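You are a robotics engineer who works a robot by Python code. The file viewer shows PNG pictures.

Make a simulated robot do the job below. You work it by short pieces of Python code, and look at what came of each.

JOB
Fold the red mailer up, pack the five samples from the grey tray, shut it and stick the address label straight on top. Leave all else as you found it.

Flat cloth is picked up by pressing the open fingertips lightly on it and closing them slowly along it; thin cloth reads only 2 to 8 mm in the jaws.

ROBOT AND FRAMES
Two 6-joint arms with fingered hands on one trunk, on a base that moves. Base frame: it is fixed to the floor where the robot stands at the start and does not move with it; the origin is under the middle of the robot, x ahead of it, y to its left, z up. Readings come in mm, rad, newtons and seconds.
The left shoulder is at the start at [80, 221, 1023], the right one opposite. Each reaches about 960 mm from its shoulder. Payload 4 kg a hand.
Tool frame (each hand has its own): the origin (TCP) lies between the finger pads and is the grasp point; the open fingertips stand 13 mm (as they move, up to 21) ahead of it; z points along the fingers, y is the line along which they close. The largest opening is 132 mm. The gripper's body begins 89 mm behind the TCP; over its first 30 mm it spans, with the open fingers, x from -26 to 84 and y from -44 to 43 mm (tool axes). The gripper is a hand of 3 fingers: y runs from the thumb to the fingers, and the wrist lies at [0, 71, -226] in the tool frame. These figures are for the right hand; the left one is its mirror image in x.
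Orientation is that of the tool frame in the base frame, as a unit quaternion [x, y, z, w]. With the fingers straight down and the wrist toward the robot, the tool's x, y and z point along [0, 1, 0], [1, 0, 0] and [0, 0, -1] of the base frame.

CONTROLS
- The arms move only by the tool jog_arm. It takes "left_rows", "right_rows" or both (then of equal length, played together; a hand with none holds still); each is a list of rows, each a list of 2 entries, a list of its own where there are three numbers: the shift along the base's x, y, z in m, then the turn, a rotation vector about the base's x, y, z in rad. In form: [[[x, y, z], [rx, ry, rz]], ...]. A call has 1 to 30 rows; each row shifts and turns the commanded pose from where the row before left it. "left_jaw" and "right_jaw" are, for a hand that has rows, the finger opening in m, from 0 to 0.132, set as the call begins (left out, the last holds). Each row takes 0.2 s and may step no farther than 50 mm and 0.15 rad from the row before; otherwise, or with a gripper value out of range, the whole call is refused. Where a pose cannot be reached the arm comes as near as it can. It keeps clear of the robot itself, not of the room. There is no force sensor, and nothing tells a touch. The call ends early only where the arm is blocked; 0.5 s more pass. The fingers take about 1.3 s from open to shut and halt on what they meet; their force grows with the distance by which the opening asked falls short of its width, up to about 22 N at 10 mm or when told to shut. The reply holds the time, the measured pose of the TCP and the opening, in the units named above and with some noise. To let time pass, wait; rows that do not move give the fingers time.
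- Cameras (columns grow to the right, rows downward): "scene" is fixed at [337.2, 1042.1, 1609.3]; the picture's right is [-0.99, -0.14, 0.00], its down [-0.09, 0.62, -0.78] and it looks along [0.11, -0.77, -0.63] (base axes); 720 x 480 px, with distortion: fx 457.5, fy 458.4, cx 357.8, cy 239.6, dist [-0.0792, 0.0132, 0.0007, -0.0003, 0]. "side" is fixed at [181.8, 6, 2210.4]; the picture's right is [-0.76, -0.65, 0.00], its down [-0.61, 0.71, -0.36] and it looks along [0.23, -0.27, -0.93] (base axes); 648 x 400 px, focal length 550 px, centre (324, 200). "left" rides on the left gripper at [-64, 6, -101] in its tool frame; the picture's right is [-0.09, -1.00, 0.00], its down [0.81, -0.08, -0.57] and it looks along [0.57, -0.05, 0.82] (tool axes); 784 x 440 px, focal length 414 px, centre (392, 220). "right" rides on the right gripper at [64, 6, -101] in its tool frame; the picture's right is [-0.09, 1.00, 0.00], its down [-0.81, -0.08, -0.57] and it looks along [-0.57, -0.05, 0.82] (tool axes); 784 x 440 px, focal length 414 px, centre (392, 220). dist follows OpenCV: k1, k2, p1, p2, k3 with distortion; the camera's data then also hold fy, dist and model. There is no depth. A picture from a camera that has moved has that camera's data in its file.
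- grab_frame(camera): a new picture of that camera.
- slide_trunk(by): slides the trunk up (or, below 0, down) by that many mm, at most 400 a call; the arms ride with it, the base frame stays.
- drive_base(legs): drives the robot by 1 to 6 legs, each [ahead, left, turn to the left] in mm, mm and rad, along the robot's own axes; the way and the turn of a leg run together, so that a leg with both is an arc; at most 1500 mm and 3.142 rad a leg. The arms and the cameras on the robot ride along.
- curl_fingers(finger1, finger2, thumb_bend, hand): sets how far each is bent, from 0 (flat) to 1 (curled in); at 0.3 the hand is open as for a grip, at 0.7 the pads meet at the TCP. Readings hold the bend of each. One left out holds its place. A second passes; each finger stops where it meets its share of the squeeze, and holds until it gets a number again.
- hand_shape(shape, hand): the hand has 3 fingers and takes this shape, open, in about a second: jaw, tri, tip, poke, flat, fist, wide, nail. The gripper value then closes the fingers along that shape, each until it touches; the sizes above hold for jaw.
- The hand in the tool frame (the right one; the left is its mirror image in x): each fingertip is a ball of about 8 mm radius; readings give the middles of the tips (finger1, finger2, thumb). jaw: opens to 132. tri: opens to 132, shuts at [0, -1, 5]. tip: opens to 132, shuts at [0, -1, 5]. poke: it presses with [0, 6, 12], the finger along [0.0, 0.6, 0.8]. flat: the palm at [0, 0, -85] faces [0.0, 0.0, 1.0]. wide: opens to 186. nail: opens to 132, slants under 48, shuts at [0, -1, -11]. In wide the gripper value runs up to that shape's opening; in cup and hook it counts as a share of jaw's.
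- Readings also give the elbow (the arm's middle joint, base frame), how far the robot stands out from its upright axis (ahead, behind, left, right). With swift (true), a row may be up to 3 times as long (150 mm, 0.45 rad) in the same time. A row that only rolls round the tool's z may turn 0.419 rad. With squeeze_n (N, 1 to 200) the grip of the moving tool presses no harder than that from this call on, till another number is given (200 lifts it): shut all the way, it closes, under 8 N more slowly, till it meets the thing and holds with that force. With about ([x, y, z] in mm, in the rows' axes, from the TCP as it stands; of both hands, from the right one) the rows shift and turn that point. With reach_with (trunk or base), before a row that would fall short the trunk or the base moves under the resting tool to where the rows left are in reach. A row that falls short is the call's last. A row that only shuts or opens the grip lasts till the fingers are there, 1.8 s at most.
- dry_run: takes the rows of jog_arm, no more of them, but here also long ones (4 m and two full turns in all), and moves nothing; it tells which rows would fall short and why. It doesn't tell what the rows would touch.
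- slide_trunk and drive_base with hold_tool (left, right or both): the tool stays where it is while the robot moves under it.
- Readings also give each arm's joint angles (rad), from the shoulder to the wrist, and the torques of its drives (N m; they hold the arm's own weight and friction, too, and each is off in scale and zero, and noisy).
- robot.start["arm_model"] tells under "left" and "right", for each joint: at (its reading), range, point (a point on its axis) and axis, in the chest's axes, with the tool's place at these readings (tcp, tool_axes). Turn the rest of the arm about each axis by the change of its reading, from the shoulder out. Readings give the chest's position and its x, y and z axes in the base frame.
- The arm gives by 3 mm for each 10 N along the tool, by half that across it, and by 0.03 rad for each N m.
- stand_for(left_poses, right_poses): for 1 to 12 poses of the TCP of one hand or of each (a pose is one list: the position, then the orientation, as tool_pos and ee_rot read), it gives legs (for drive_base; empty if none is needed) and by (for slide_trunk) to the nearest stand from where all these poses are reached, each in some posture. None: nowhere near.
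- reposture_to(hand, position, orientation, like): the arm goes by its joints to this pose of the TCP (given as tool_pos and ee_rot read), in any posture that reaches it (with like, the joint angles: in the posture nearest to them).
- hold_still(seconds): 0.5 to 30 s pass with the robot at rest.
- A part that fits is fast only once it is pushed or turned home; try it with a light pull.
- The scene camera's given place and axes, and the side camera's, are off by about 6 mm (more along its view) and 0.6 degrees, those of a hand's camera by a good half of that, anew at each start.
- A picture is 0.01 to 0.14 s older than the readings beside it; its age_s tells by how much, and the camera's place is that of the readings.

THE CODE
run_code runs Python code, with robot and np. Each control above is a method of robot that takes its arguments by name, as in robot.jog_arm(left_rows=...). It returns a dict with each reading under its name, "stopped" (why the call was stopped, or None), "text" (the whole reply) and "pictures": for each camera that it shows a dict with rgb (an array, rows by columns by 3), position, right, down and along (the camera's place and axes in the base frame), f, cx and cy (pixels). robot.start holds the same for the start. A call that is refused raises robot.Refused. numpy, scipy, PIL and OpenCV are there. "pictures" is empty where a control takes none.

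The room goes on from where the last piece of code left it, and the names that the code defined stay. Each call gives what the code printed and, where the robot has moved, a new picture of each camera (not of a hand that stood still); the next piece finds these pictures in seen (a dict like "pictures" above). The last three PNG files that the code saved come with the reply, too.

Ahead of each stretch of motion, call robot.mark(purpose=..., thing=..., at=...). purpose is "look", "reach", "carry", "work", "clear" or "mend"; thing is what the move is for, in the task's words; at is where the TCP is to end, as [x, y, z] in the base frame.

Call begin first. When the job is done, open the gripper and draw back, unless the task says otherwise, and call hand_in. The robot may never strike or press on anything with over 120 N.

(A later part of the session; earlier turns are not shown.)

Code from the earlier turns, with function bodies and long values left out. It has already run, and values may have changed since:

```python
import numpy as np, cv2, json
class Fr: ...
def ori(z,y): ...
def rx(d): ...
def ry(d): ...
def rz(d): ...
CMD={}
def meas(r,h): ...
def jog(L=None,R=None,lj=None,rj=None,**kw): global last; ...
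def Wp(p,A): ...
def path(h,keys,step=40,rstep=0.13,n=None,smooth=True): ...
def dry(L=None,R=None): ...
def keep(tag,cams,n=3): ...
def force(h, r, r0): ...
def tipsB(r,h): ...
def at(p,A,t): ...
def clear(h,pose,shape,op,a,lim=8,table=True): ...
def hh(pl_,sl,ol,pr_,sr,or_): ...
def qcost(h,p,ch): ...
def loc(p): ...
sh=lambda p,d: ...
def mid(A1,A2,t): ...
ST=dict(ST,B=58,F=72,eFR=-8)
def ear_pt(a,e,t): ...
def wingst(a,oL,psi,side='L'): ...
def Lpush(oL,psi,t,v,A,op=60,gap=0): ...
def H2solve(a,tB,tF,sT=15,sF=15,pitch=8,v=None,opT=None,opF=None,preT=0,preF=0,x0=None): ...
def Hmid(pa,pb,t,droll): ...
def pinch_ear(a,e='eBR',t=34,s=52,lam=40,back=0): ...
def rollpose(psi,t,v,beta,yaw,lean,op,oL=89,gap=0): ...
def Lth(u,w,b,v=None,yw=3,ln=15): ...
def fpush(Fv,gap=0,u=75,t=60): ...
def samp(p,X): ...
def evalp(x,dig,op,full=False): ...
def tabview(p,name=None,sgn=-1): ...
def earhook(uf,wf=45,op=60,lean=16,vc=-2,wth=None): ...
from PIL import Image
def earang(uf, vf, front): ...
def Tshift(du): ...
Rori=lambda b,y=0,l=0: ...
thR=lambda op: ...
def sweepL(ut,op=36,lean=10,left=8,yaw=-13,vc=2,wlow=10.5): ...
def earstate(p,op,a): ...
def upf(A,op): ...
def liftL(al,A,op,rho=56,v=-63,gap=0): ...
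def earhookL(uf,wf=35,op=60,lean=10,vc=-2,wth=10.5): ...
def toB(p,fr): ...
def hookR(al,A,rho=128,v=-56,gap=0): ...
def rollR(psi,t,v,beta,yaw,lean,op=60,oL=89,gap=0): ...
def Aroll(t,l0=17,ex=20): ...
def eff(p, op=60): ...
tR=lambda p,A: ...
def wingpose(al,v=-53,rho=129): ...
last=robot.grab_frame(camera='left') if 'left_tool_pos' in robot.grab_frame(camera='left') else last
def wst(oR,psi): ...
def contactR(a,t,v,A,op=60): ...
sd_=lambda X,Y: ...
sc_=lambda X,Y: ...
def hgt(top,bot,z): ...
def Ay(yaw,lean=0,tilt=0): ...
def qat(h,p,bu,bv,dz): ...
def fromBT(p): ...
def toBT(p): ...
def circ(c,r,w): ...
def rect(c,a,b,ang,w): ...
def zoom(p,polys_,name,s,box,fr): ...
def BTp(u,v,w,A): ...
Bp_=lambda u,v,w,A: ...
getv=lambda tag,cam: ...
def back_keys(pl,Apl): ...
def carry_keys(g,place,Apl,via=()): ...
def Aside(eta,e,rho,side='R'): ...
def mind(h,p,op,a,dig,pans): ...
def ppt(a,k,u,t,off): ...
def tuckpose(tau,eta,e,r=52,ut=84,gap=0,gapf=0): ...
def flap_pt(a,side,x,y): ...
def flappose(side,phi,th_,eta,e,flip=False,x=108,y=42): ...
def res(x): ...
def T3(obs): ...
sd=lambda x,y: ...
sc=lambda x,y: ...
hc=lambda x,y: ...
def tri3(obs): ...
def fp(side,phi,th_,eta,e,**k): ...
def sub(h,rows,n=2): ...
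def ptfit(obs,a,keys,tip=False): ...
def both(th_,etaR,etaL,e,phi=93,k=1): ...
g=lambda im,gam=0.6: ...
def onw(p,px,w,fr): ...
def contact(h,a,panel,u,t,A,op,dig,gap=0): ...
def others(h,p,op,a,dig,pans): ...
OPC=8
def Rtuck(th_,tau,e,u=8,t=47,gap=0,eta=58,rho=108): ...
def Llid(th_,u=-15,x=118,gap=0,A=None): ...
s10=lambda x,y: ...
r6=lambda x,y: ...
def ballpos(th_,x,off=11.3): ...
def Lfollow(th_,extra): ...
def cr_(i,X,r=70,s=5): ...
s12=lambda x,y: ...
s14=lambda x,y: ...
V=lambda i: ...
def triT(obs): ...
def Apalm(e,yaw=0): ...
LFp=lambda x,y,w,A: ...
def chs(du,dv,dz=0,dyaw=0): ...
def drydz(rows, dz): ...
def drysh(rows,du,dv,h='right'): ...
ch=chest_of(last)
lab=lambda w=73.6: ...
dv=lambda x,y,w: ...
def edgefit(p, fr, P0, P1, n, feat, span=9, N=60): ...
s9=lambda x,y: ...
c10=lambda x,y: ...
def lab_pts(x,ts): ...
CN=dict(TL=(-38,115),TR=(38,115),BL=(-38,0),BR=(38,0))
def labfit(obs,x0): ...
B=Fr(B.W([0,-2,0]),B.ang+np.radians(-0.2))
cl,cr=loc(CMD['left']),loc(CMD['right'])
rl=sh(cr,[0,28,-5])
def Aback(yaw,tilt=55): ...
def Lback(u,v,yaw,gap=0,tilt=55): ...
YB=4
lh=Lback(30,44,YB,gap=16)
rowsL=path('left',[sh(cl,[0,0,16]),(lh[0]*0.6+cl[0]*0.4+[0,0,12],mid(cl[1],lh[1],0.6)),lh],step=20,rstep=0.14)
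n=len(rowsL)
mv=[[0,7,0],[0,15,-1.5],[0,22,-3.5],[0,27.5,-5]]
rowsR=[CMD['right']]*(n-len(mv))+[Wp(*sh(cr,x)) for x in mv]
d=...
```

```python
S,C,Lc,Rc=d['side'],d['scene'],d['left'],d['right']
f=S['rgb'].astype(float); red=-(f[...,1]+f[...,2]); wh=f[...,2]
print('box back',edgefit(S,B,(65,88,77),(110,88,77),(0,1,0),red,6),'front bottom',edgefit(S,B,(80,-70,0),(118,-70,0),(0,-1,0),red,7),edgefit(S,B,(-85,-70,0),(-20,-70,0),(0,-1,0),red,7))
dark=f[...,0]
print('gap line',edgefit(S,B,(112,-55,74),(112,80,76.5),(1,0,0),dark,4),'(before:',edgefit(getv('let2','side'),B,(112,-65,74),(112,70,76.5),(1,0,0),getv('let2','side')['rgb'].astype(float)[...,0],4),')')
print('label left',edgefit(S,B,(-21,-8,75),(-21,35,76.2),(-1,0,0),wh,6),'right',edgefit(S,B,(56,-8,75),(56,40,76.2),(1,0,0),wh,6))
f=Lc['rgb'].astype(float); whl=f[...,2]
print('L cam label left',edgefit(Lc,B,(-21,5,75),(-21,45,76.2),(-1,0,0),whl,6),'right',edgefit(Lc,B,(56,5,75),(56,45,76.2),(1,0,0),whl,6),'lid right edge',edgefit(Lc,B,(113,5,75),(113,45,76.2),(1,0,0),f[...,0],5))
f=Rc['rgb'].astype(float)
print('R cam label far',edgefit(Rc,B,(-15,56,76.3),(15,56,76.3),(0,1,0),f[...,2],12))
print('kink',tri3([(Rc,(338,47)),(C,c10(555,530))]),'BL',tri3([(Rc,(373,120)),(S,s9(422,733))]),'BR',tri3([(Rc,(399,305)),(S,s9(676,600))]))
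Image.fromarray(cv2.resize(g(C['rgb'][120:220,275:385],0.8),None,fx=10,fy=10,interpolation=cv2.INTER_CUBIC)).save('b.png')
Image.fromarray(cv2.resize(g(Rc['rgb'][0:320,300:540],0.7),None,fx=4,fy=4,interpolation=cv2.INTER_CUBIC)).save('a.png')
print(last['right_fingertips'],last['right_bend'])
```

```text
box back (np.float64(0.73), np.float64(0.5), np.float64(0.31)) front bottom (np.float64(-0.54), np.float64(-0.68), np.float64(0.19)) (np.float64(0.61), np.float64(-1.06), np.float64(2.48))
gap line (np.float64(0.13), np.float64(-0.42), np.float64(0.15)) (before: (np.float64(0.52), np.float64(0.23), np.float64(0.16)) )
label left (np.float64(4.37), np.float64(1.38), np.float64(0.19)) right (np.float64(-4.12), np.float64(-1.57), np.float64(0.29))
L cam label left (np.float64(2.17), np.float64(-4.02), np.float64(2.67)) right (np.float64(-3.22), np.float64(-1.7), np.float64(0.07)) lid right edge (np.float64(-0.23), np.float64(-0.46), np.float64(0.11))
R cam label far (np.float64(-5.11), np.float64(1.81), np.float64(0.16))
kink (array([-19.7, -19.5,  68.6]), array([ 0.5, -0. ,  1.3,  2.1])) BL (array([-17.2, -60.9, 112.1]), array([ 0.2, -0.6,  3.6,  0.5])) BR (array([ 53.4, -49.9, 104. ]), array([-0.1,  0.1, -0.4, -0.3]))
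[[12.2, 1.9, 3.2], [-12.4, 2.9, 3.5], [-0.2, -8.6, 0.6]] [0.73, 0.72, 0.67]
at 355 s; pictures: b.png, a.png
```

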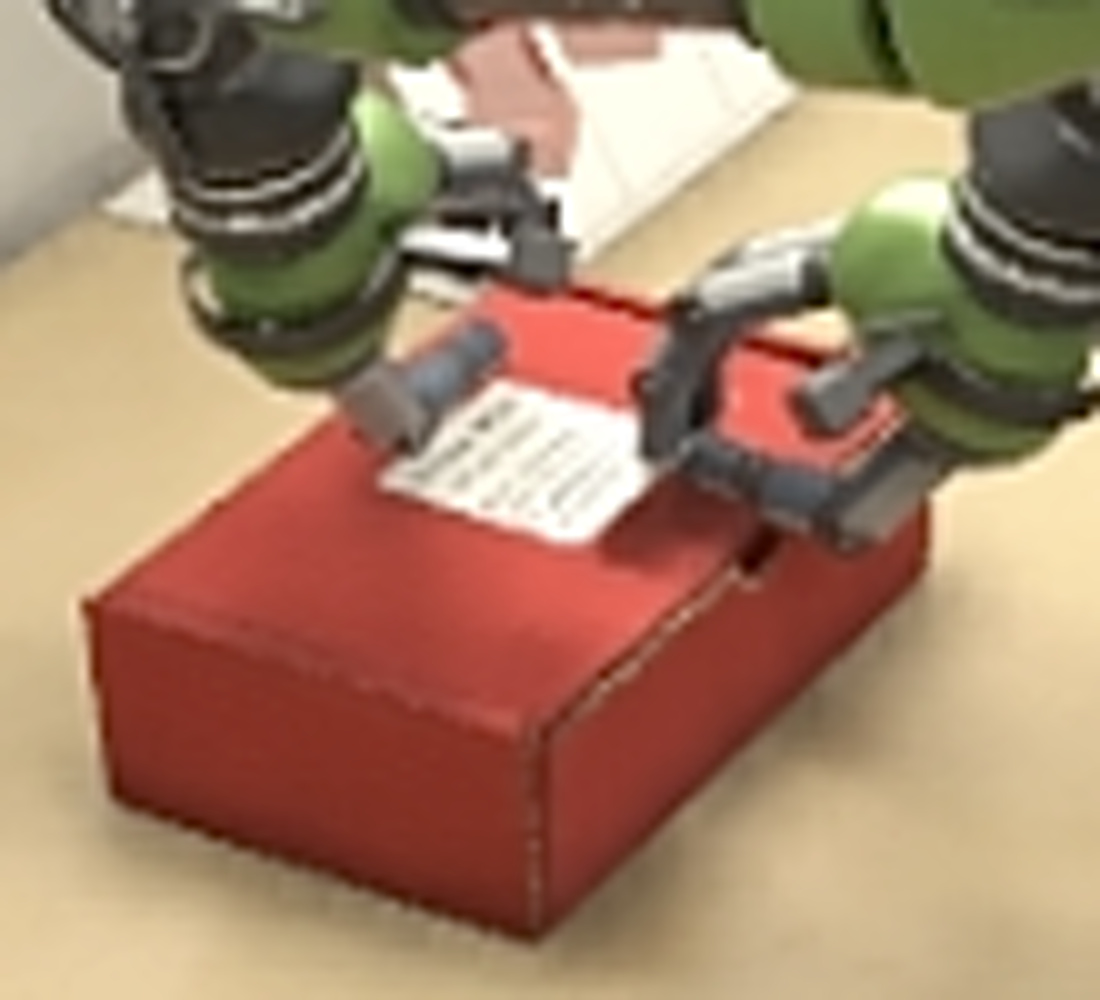

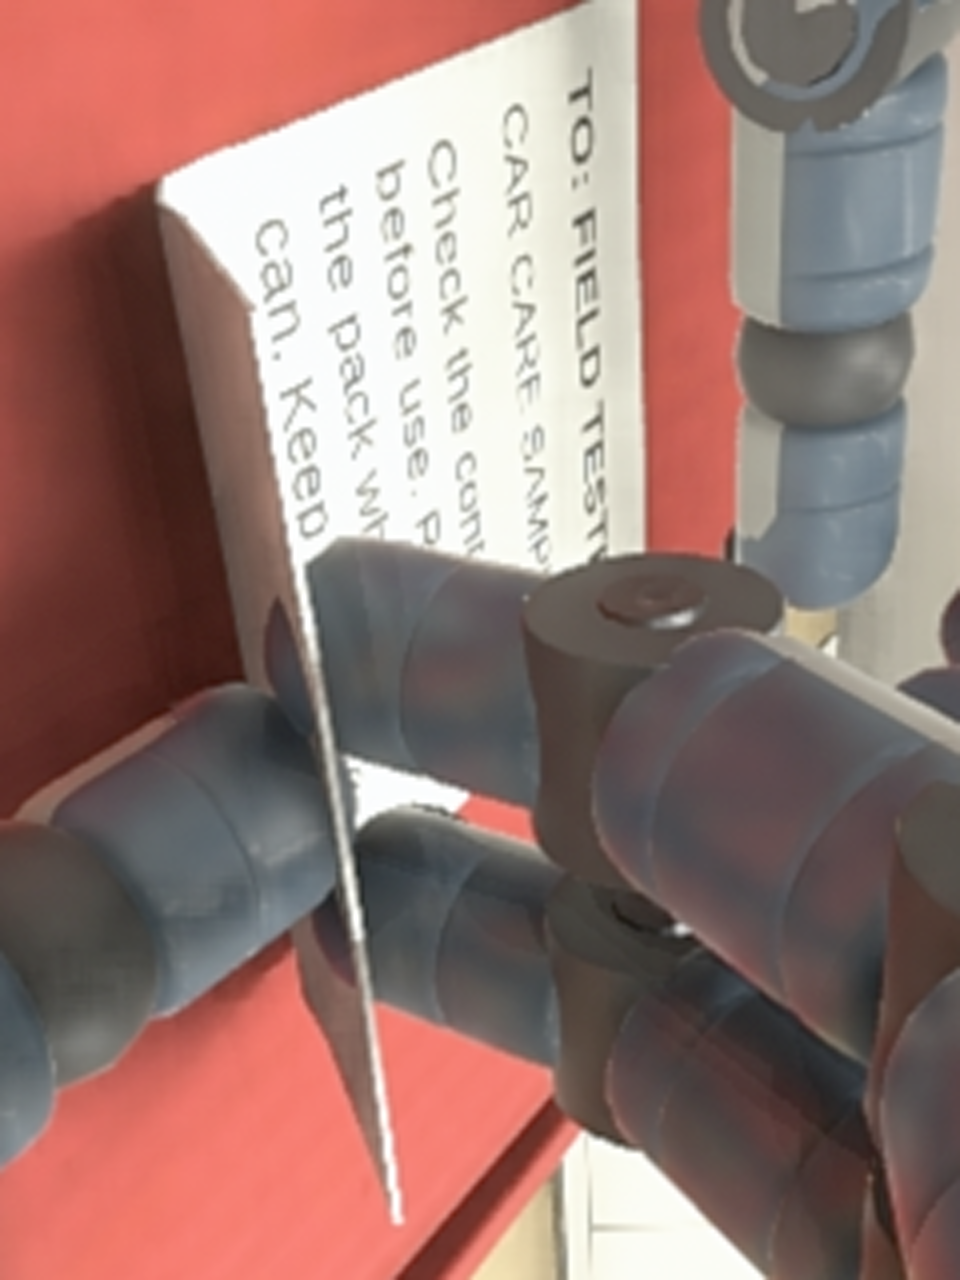

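```python
B=Fr(B.W([0,9.5,0]),B.ang+np.radians(0.55))
cl,cr=loc(CMD['left']),loc(CMD['right']); Tm,Am=loc(meas(last,'right')); PIN=np.array([0,-3,2.0])
pm=Tm+Am@PIN; pc=cr[0]+cr[1]@PIN; off=pc-pm; print(pm.round(1),off.round(1),np.degrees(np.arctan2(-cr[1][0,2],cr[1][1,2])))
lp=Lback(-54,30,0,gap=-3.5); print(qcost('left',lp,ch),clear('left',lp,'jaw',OPC,ST,4))
rowsL=path('left',[(np.array([cl[0][0]-45,cl[0][1],cl[0][2]]),mid(cl[1],lp[1],0.6)),sh(lp,[0,0,10])],n=4)+[Wp(*lp)]
PEEL=[(-52,105,35),(-47,114,36),(-40,125,34),(-34,136,28),(-30,145,20),(-29,151,13)]
poses=[at(np.array([pm[0],v,w])+off,Apalm(e,-1.2),PIN) for v,w,e in PEEL]
print([hh(lp,'jaw',OPC,p,'jaw',0) for p in poses])
rowsR=[Wp(*p) for p in poses]
if dry(rowsL+[rowsL[-1]]*len(rowsR),[CMD['right']]*len(rowsL)+rowsR):
    robot.mark(purpose='mend',thing='address label: peel it up to lay it again',at=rowsR[-1][0].tolist())
    jog(rowsL+[rowsL[-1]]*len(rowsR),[CMD['right']]*len(rowsL)+rowsR,rj=0)
    d=keep('peel2',['right','left','side','scene'],6)
    Image.fromarray(cv2.resize(d['side']['rgb'][165:285,200:330],None,fx=9,fy=9,interpolation=cv2.INTER_CUBIC)).save('a.png')
    Image.fromarray(cv2.resize(g(d['scene']['rgb'][120:220,275:385],0.8),None,fx=10,fy=10,interpolation=cv2.INTER_CUBIC)).save('b.png')
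    Image.fromarray(np.vstack([d['left']['rgb'],d['right']['rgb']])).save('c.png')
    print(tipsB(last,'right'),tipsB(last,'left'),last['right_fingertips'])
```

```text
[ 15.2 -54.7  98.2] [-1.6  0.4  0.9] -0.3499999999999995
(np.float64(63.64667905726477), array([   5.15,   48.35,   20.69,   15.45,  -72.38, -105.27])) {'thm/lid-': -2, 'thd/lid-': -2, 'thT/lid-': -1, 'thm/dL+': 1, 'thp/sL-': 3, 'thm/sL-': 2, 'thp/iL-': 4, 'thm/iL-': 2}
[(58, 'f1d', 'f1T'), (55, 'f1d', 'f1T'), (51, 'f1d', 'f1T'), (51, 'f1d', 'f1T'), (53, 'f1d', 'f1T'), (57, 'f1d', 'f1T')]
dry: every row is in reach
left n 11 at [-49.7  31.5  98.6] err [0.  1.  3.2] rot err [-0.0, 0.014, 0.013] w 9.2
right n 11 at [ 14.7 -29.9 154.6] err [ 1.1 -0.1 -0.7] rot err [0.0, 0.002, -0.008] w 4.6
["left joints allow a turn about the tool's z of: [1.047, 0.0]", "right joints allow a turn about the tool's z of: [1.396, -4.538]"]
[[  2.7 -26.1 155.7]
 [ 27.3 -26.2 156.6]
 [ 14.9 -31.3 146.1]] [[-38.7  18.8 106.1]
 [-38.6  44.1 105.7]
 [-54.2  31.6  86. ]] [[12.2, 1.9, 3.2], [-12.4, 2.9, 3.5], [-0.2, -8.6, 0.6]]
at 358 s; pictures: scene, right, left, side, a.png, b.png, c.png
```

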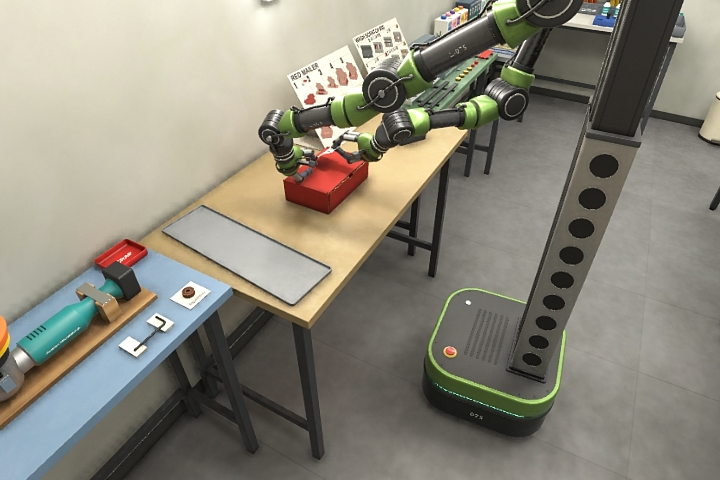

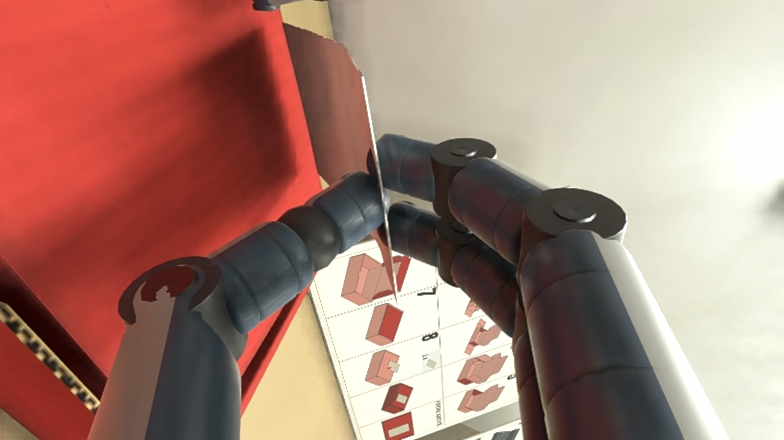

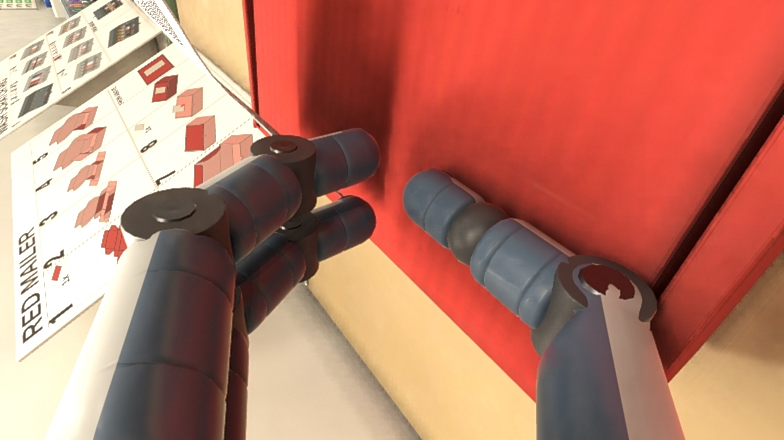

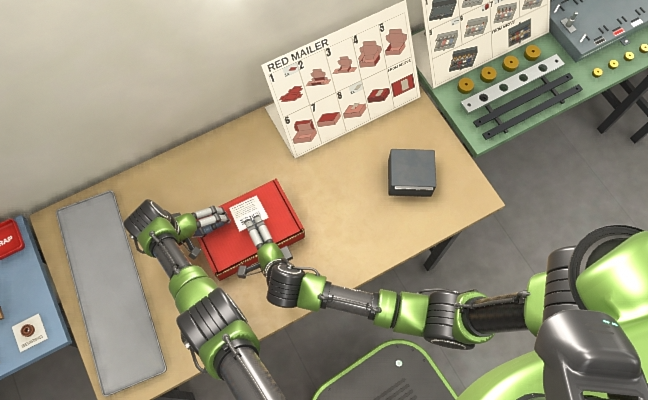

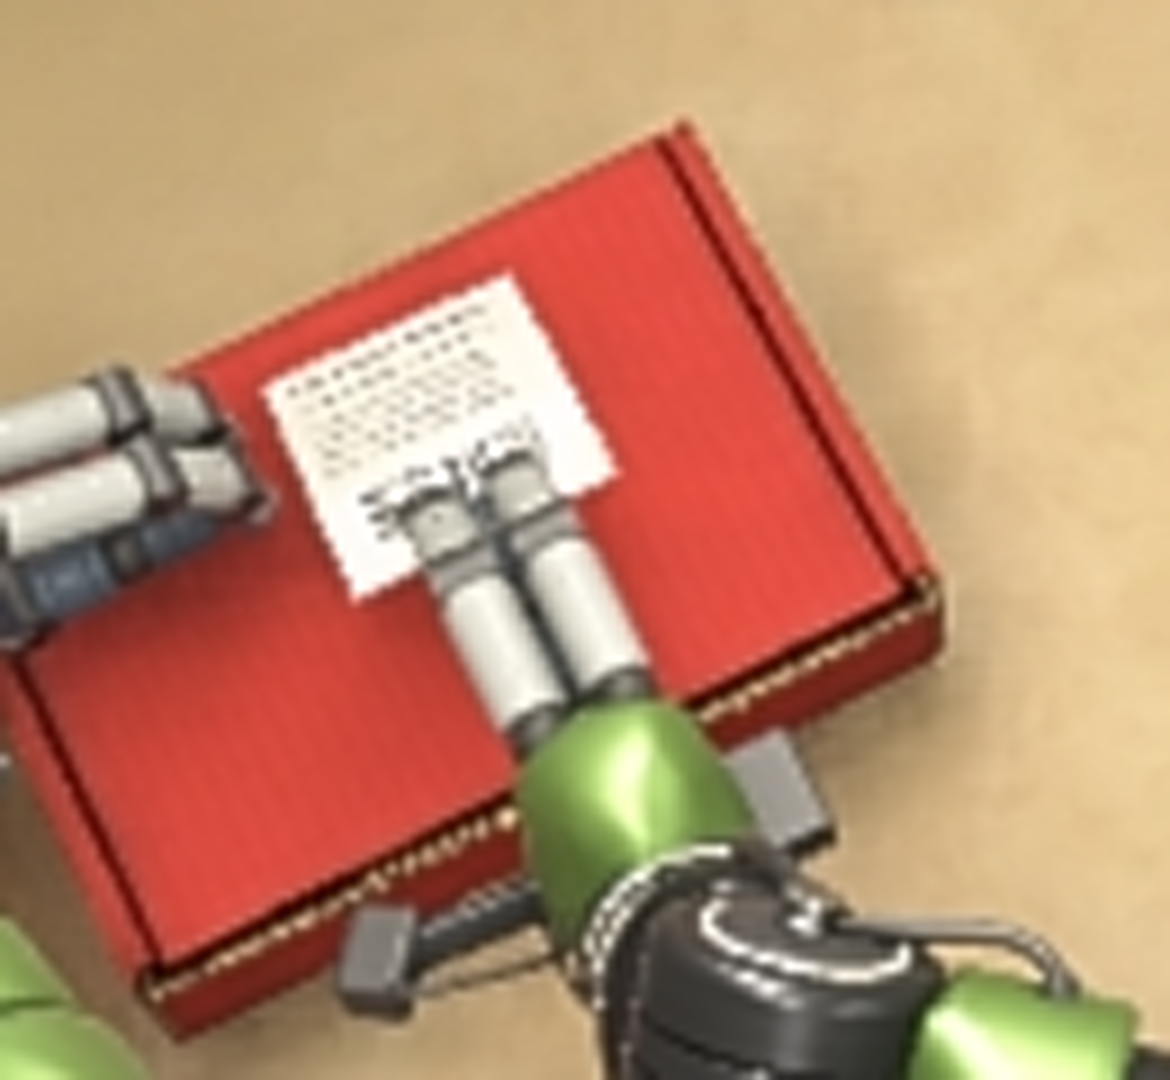

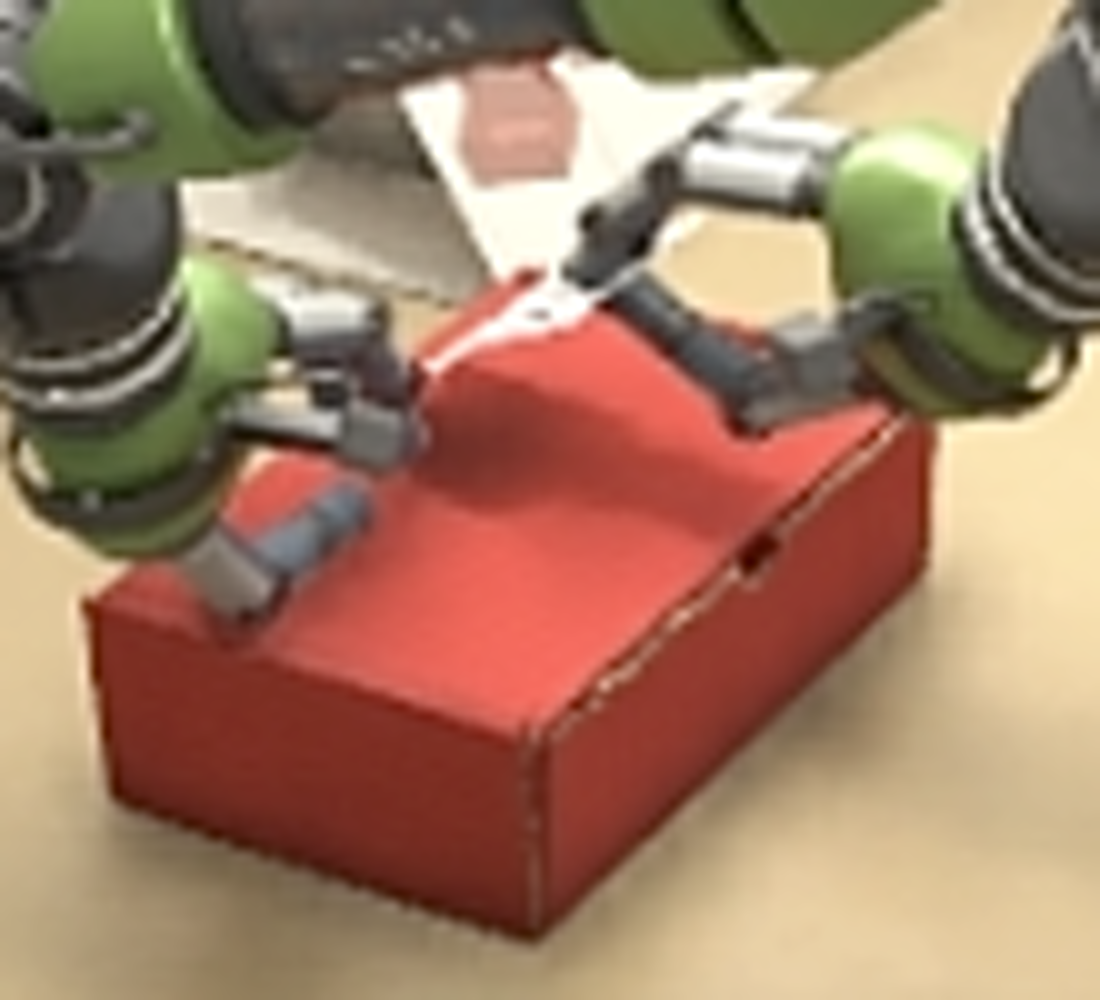

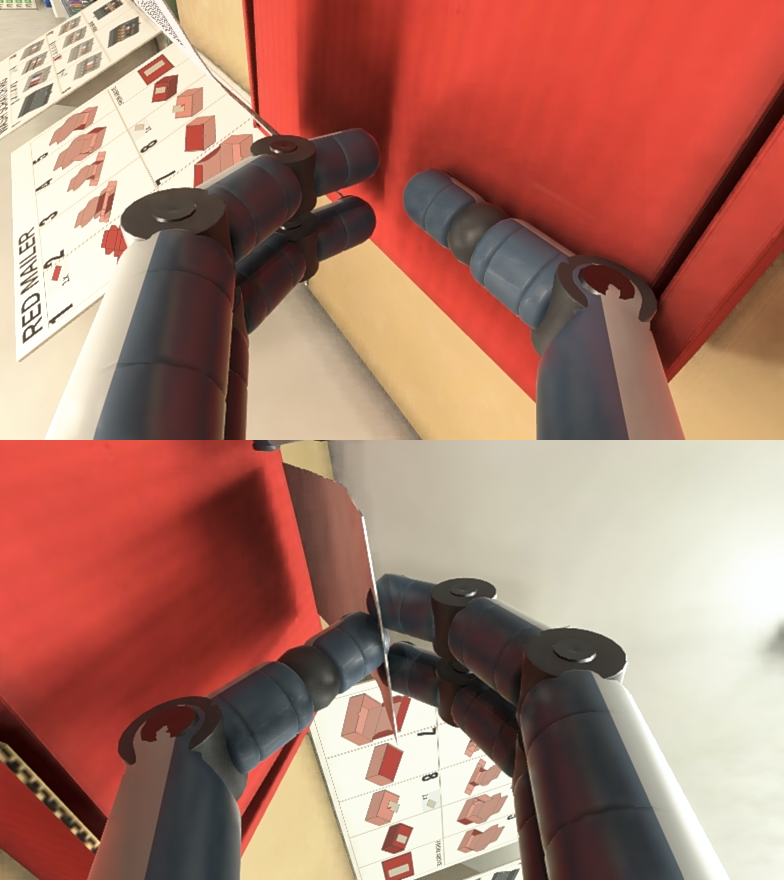

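```python
S,C,Lc,Rc=d['side'],d['scene'],d['left'],d['right']
obs=[(S,'TL',s9(262,389)),(Rc,'TL',(281,23)),(S,'TR',s9(509,273)),(Rc,'TR',(318,174)),(S,'BL',s9(356,602)),(Rc,'BL',(362,75)),(S,'BR',s9(620,472)),(Rc,'BR',(397,302))]
xl=labfit(obs,[15,-36,154,0,0,20,25])
print({k:lab_pts(xl,[CN[k]])[0].round(1) for k in CN})
f=S['rgb'].astype(float); red=-(f[...,1]+f[...,2]); wh=f[...,2]
print('far',edgefit(S,B,*lab_pts(xl,[(-32,115),(32,115)]),(0,1,0),wh,5))
for u in (-38,38):
    print(u,[float(edgefit(S,B,*lab_pts(xl,[(u,t),(u,t+20)]),(np.sign(u),0,0),wh,4,20)[0]) for t in (3,25,47,69,91)])
print('box back',edgefit(S,B,(-25,79,77),(110,79,77),(0,1,0),red,5),'gap R',edgefit(S,B,(112,-65,74),(112,70,76.5),(1,0,0),f[...,0],4))
for yaw in (-2,-6,3):
    for v in (8,14):
        l=Lback(32,v,yaw); print(yaw,v,qcost('left',l,ch)[1].round(),hh(l,'jaw',OPC,at([15,-41,97],Apalm(34),PIN),'jaw',10))
```

```text
[ 14.55 -34.55 153.31  -1.8   -1.21   9.38  45.5 ]
[('siTL', [0.8, -0.1]), ('riTL', [-0.0, -0.6]), ('siTR', [0.4, 0.2]), ('riTR', [0.1, -0.2]), ('siBL', [0.1, -1.5]), ('riBL', [-0.2, -0.2]), ('siBR', [-0.5, -0.7]), ('riBR', [0.0, 0.9])]
{'TL': array([-19.3,  55.8,  88.7]), 'TR': array([56.7, 53.4, 90.3]), 'BL': array([-23.4, -33.4, 152.5]), 'BR': array([ 52.5, -35.7, 154.1])}
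far (np.float64(1.41), np.float64(-0.4), np.float64(0.27))
-38 [1.57, 1.39, 1.46, 1.32, 1.72]
38 [-0.52, -1.07, -1.25, -1.33, -1.07]
box back (np.float64(-0.42), np.float64(-0.09), np.float64(0.25)) gap R (np.float64(0.13), np.float64(0.15), np.float64(0.16))
-2 8 [ -3.  38.  41.  15. -80. -97.] (14, 'f1m', 'f2d')
-2 14 [ -3.  40.  38.  15. -79. -97.] (19, 'f1m', 'f2d')
-6 8 [  -3.   41.   35.   15.  -79. -101.] (13, 'f1m', 'f2d')
-6 14 [  -3.   43.   31.   15.  -77. -102.] (19, 'f1m', 'f2d')
3 8 [ -3.  34.  47.  15. -81. -91.] (13, 'f1m', 'f2d')
3 14 [ -3.  36.  44.  15. -80. -92.] (19, 'cam', 'f1p')
at 358 s; pictures: none, as the robot has not moved
```

```python
Tm,Am=loc(meas(last,'right')); cr=loc(CMD['right']); pm=Tm+Am@PIN; pc=cr[0]+cr[1]@PIN; off=pc-pm; print(pm.round(1),off.round(1))
LAY=[(-26.5,142,9),(-26,133.5,8),(-32,124,11),(-36,115.5,16),(-39,107,23),(-41,99,31)]
poses=[at(np.array([pm[0]+0.5,v,w])+off,Apalm(e,0.5),PIN) for v,w,e in LAY]
for (v,w,e),p in zip(LAY,poses): print(v,w,e,round(np.hypot(60-v,w-76.4),1),clear('right',at([15,v,w],Apalm(e),PIN),'jaw',0,ST,10),hh(loc(CMD['left']),'jaw',OPC,p,'jaw',0)[0])
rowsR=[Wp(*p) for p in poses]
if dry(R=rowsR):
    robot.mark(purpose='carry',thing='address label',at=rowsR[-1][0].tolist())
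    jog(R=rowsR,rj=0)
    d=keep('laid2',['right','left','side','scene'],6); S,C,Lc,Rc=d['side'],d['scene'],d['left'],d['right']
    Image.fromarray(cv2.resize(d['side']['rgb'][165:285,200:330],None,fx=9,fy=9,interpolation=cv2.INTER_CUBIC)).save('a.png')
    Image.fromarray(np.vstack([d['left']['rgb'],d['right']['rgb']])).save('c.png')
    f=S['rgb'].astype(float); red=-(f[...,1]+f[...,2]); wh=f[...,2]
    print('box back',edgefit(S,B,(-25,79,77),(110,79,77),(0,1,0),red,5))
    print('label far',edgefit(S,B,(-15,60,76.5),(46,60,76.5),(0,1,0),wh,8),'left',edgefit(S,B,(-23,-5,75),(-23,52,76.5),(-1,0,0),wh,6),'right',edgefit(S,B,(53,-5,75),(53,52,76.5),(1,0,0),wh,6))
    print(tipsB(last,'right'))
```

```text
[ 14.8 -28.7 151.2] [-1.1  0.1  0.6]
-26.5 142 9 108.6 {} 52
-26 133.5 8 103.2 {} 48
-32 124 11 103.6 {} 49
-36 115.5 16 103.7 {'thm/F-': 8} 50
-39 107 23 103.6 {'thm/F-': 7, 'thm/F+': 7} 50
-41 99 31 103.5 {'thm/F-': 5, 'thm/F+': 6, 'thm/lid-': 8, 'thd/lid-': 9, 'thm/tuck-': 9, 'thm/tuck+': 10} 50
dry: every row is in reach
right n 6 at [ 15.2 -41.3 102.8] err [ 1.  -0.2 -0.5] rot err [0.004, -0.0, -0.004] w 4.5
["right joints allow a turn about the tool's z of: [1.745, -4.189]"]
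box back (np.float64(-0.31), np.float64(-0.21), np.float64(0.22))
label far (np.float64(-2.26), np.float64(0.45), np.float64(0.22)) left (np.float64(1.86), np.float64(-0.25), np.float64(0.2)) right (np.float64(-0.23), np.float64(-0.28), np.float64(0.33))
[[  2.9 -37.6 102.8]
 [ 27.5 -36.7 103.5]
 [ 15.4 -45.1  95.1]]
at 361 s; pictures: scene, right, side, a.png, c.png
```

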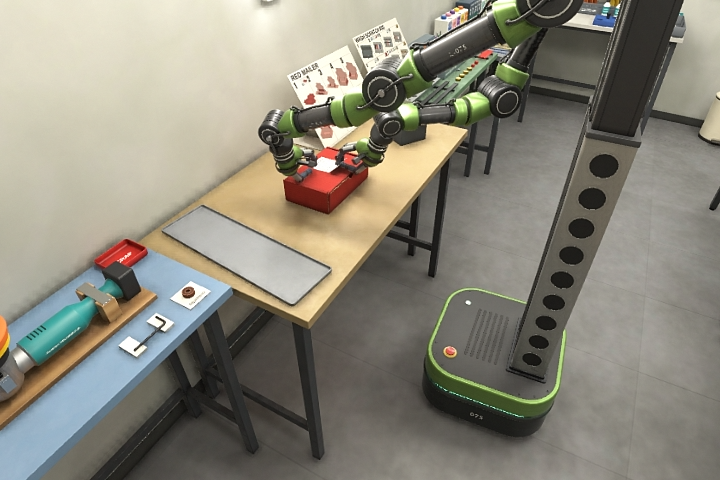

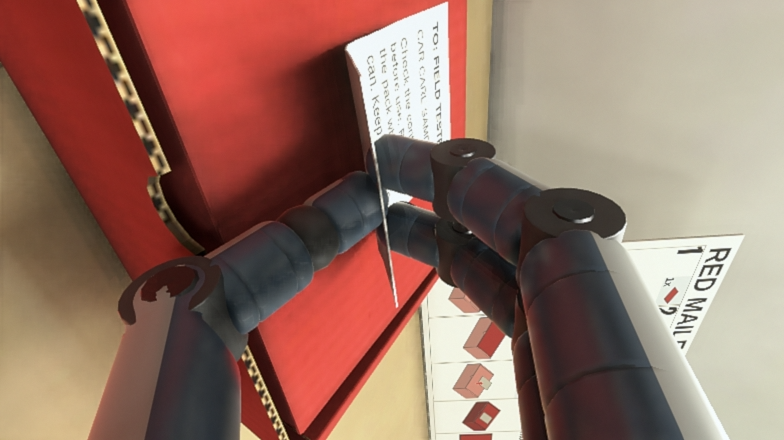

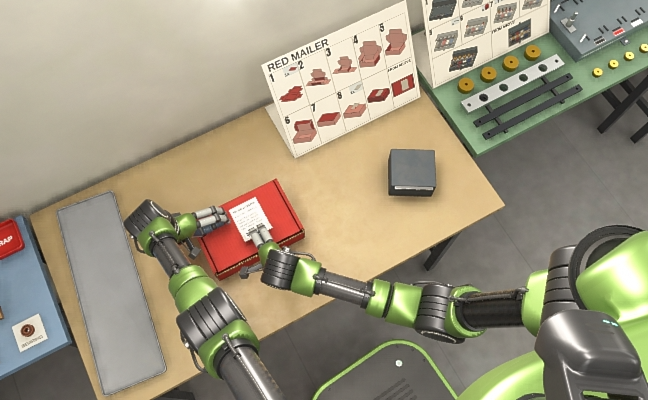

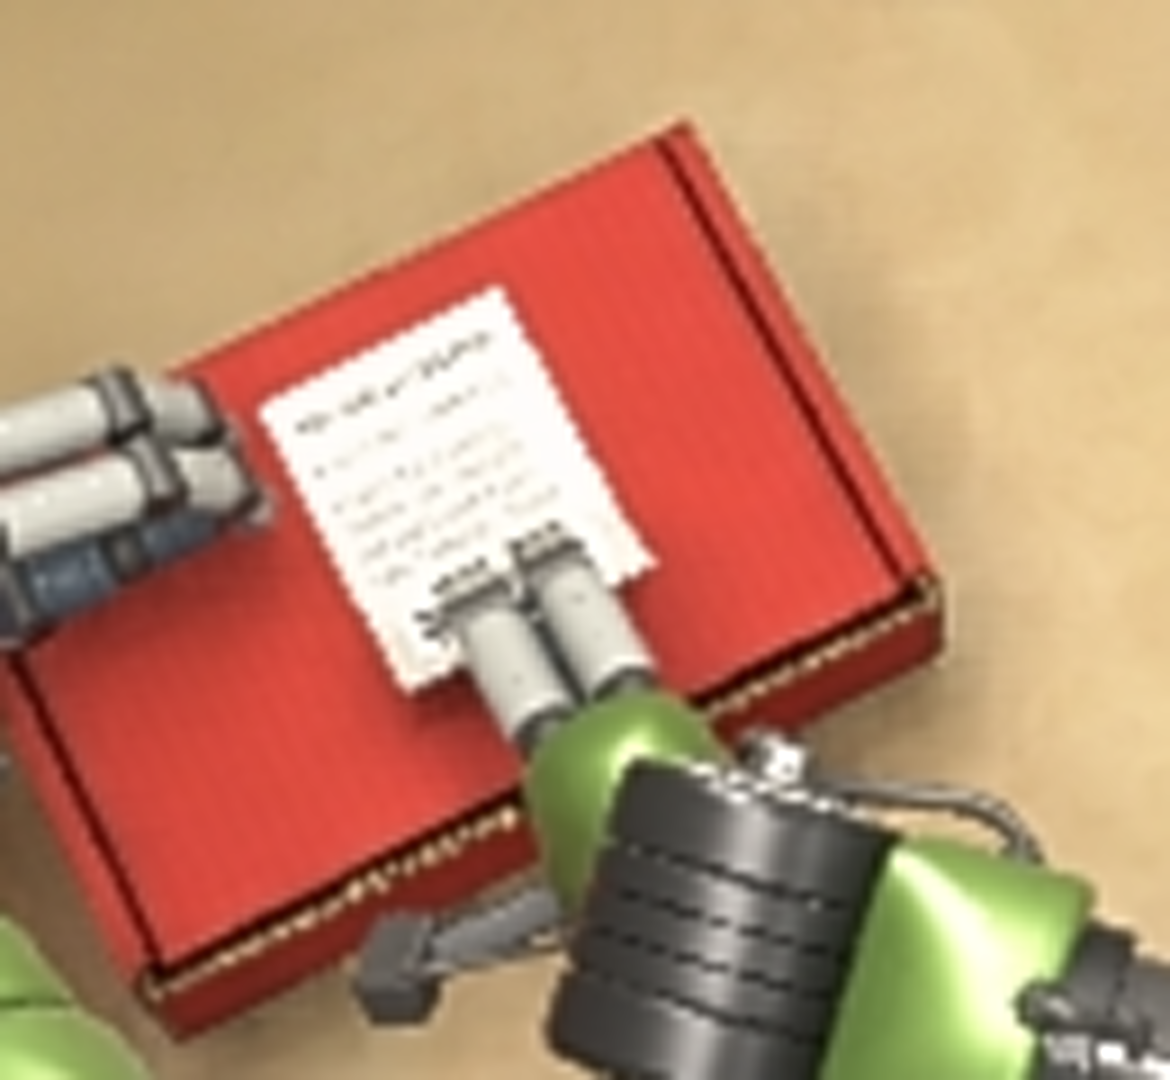

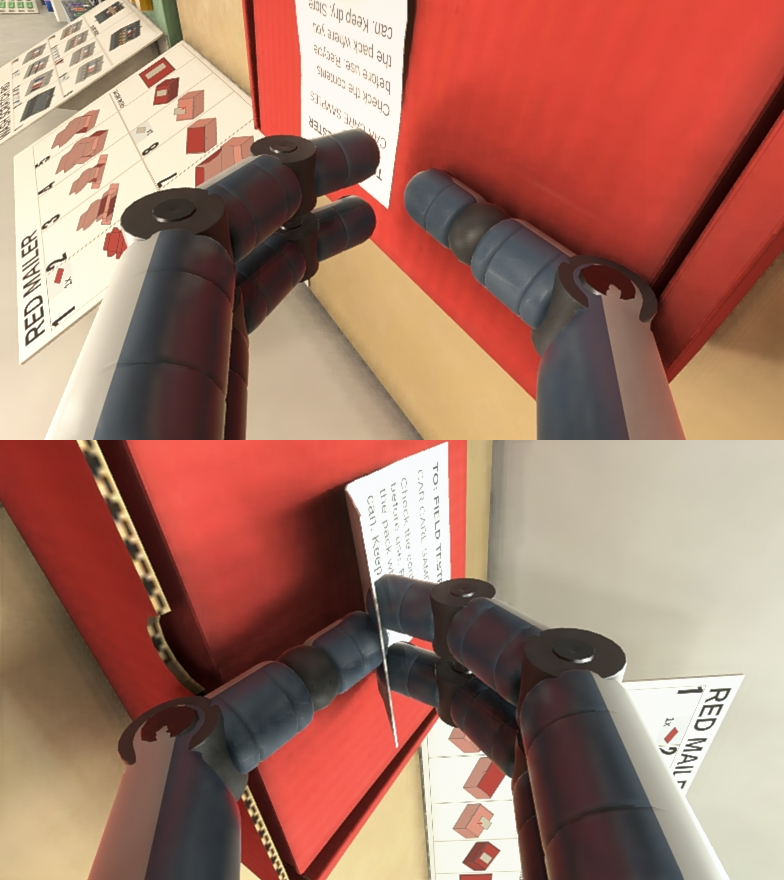

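```python
cl,cr=loc(CMD['left']),loc(CMD['right'])
l1=Lback(30,14,-2,gap=-4.5)
rowsL=path('left',[sh(cl,[4,-1,14]),((cl[0]+l1[0])/2+[0,0,17],mid(cl[1],l1[1],0.5)),sh(l1,[-3,0,12])],n=5)+[Wp(*sh(l1,[0,0,4])),Wp(*l1)]
rowsR=[CMD['right']]*5+[Wp(*sh(cr,[0,0,-1])),Wp(*sh(cr,[0,0,-2]))]
print([hh(loc(l),'jaw',OPC,loc(r),'jaw',10)[0] for l,r in zip(rowsL,rowsR)],[min(list(clear('left',loc(p),'jaw',OPC,ST,30).values())+[30]) for p in rowsL])
if dry(rowsL,rowsR):
    robot.mark(purpose='work',thing='address label: press it on',at=rowsL[-1][0].tolist())
    jog(rowsL,rowsR); print(tipsB(last,'left'))
    d=keep('press2',['right','left'],3)
    Image.fromarray(cv2.resize(g(d['right']['rgb'][0:320,300:620],0.7),None,fx=3,fy=3,interpolation=cv2.INTER_CUBIC)).save('a.png')
```

```text
[42, 31, 25, 20, 20, 19, 19] [12, 14, 14, 12, 9, 1, -3]
dry: every row is in reach
left n 7 at [32.8 14.  97.3] err [-1.5 -0.3  3.3] rot err [-0.001, 0.012, 0.001] w 7.8
right n 7 at [ 15.3 -40.1 100.3] err [ 1.1  0.9 -1. ] rot err [0.001, -0.004, -0.004] w 4.5
["left joints allow a turn about the tool's z of: [1.222, -0.175]", "right joints allow a turn about the tool's z of: [1.745, -4.189]"]
[[ 43.1   0.9 104.8]
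 [ 44.5  26.2 104.4]
 [ 29.1  13.7  86.6]]
at 363 s; pictures: scene, left, side, a.png
```

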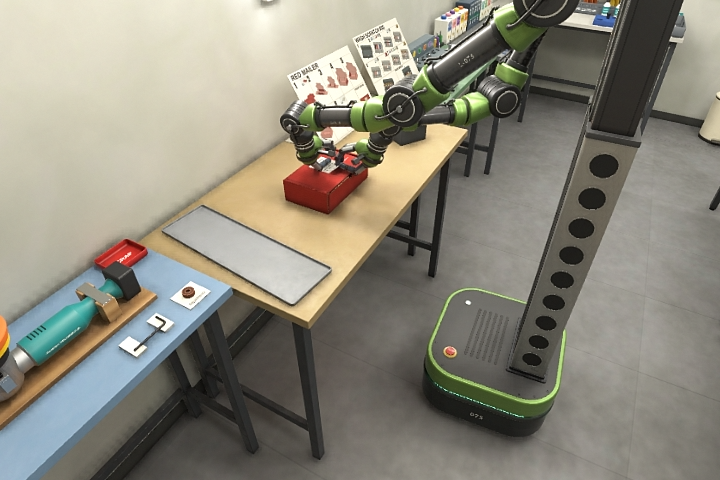

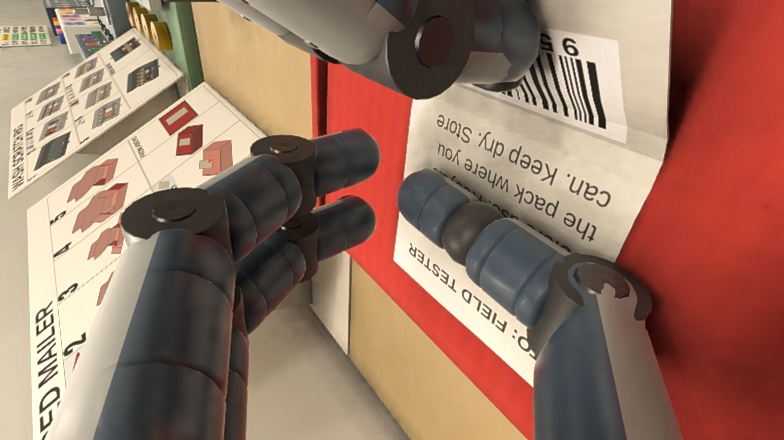

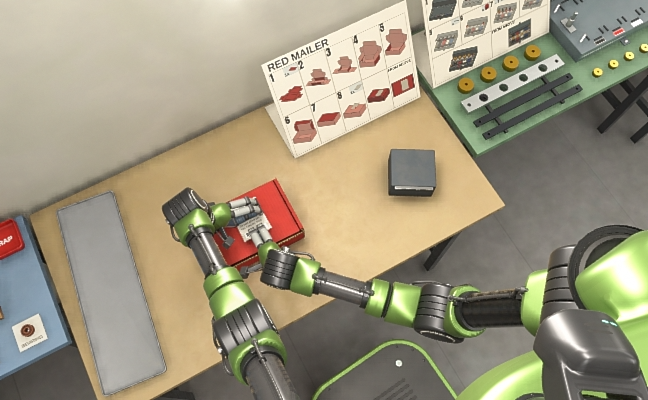

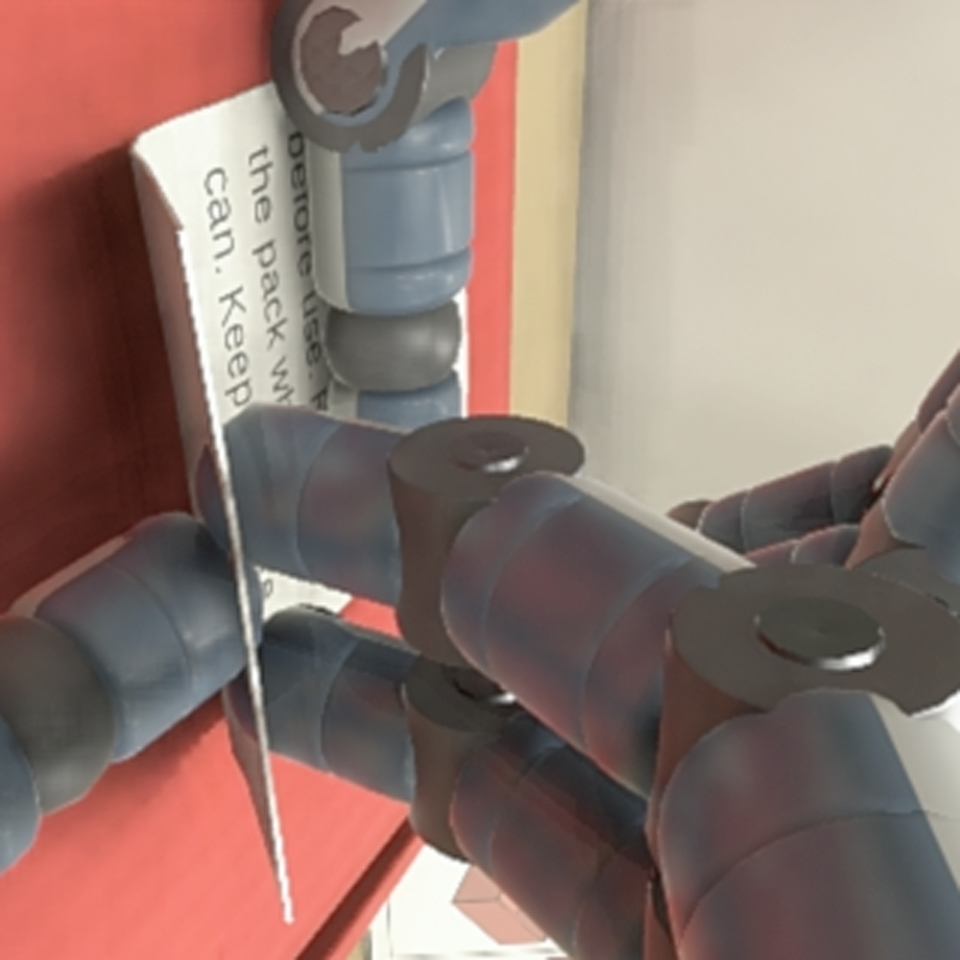

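```python
cl,cr=loc(CMD['left']),loc(CMD['right'])
KN=np.array([0,-40.,-41.])
def about(p,A,t): return at(p[0]+p[1]@np.array(t,float),A,t)
l2=sh(about(cl,Aback(-4,52.5),KN),[13,1,-0.5])
rowsL=[Wp(*sh(cl,[1,0,8])),Wp(*sh(l2,[-1,0,8])),Wp(*l2)]
print(hh(l2,'jaw',OPC,cr,'jaw',12),qcost('left',l2,ch),clear('left',l2,'jaw',OPC,ST,3),l2[0].round(1))
if dry(rowsL):
    jog(rowsL); print(tipsB(last,'left'))
    d=keep('press3',['right','left'],3)
    Image.fromarray(cv2.resize(g(d['right']['rgb'][0:320,300:620],0.7),None,fx=3,fy=3,interpolation=cv2.INTER_CUBIC)).save('a.png')
```

```text
(14, 'cam', 'f1m') (0, array([ -4.78,  40.9 ,  35.01,  12.74, -77.19, -97.18])) {'thm/lid-': -5, 'thd/lid-': -5, 'thT/lid-': -5} [47.5 13.4 91. ]
dry: every row is in reach
left n 3 at [45.5 13.6 95.6] err [-2.   0.3  4.6] rot err [0.004, 0.009, -0.0] w 8.9
["left joints allow a turn about the tool's z of: [1.222, -0.175]"]
[[ 55.7   0.  102.6]
 [ 57.9  25.2 102.3]
 [ 41.4  13.5  85. ]]
at 364 s; pictures: scene, left, side, a.png
```

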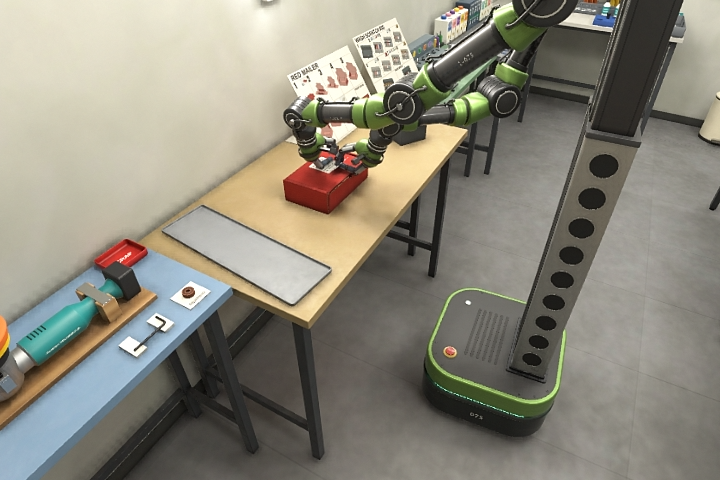

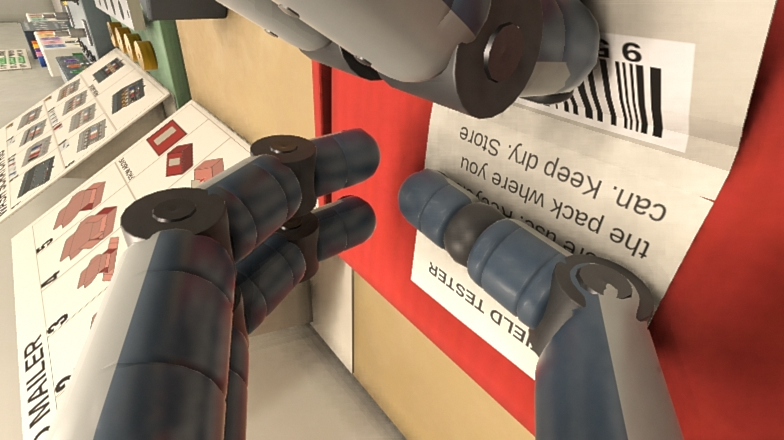

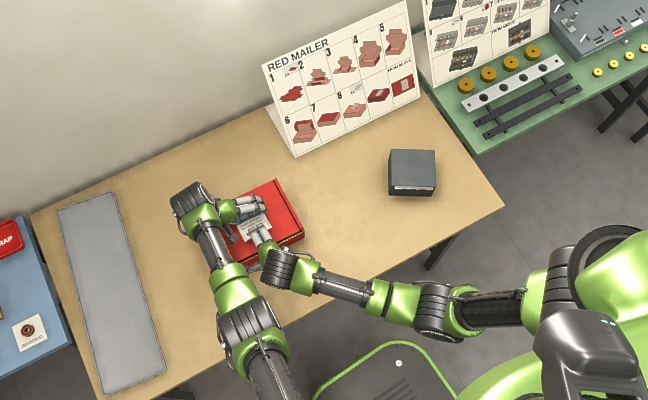

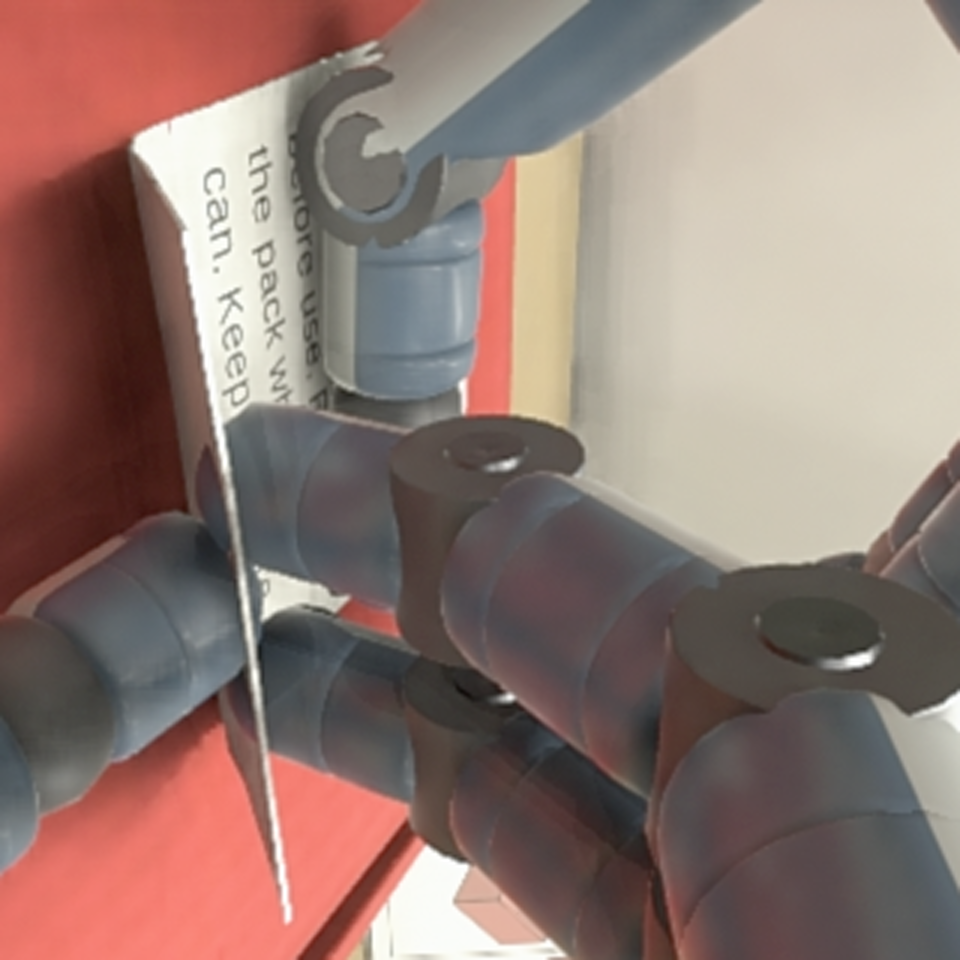

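```python
cr=loc(CMD['right'])
mv=([0,0,0],[0,-4,0.5],[0,-9,1],[0,-14,1.5])
rowsR=[Wp(*sh(cr,x)) for x in mv]
print([clear('right',sh(loc(p),[1,1,-1]),'jaw',13,ST,7) for p in rowsR])
r6_=last
robot.mark(purpose='clear',thing='address label',at=rowsR[-1][0].tolist())
jog(R=rowsR,rj=13)
print(tipsB(last,'right'),last['right_fingertips'],force('right',last,r6_))
d=keep('let3',['right','left','side','scene'],4)
Image.fromarray(cv2.resize(g(d['right']['rgb'][0:340,220:620],0.7),None,fx=3,fy=3,interpolation=cv2.INTER_CUBIC)).save('a.png')
Image.fromarray(d['left']['rgb']).save('b.png')
```

```text
[{'thm/F-': -1, 'thm/F+': -2, 'thm/lid-': 1, 'thd/lid-': 2, 'thT/lid-': 3, 'thm/tuck-': 3, 'thm/tuck+': 2, 'thd/tuck+': 7}, {'thm/F-': -1, 'thm/F+': 1, 'thm/lid-': 2, 'thd/lid-': 2, 'thT/lid-': 4, 'thm/tuck-': 3, 'thd/tuck+': 5}, {'thm/F-': 0, 'thm/F+': -1, 'thd/F+': 4, 'thm/lid-': 4, 'thd/lid-': 3, 'thT/lid-': 4, 'thm/tuck-': 4, 'thd/tuck+': 4}, {'thm/F-': 0, 'thd/F+': 2, 'thd/lid-': 4, 'thT/lid-': 5, 'thd/tuck-': 5, 'thd/tuck+': 5}]
right n 4 at [ 15.5 -49.7 103. ] err [1.4 5.4 0.2] rot err [0.002, 0.002, -0.006] w 11.6
["right joints allow a turn about the tool's z of: [1.745, -4.189]"]
[[  3.8 -43.6 105.7]
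 [ 27.5 -44.  106.1]
 [ 14.9 -55.5  89.1]] [[11.7, 5.5, 3.9], [-12.0, 5.6, 3.3], [0.6, -14.9, 2.2]] [ 2.2 -8.3  0.3]
at 366 s; pictures: scene, right, side, a.png, b.png
```

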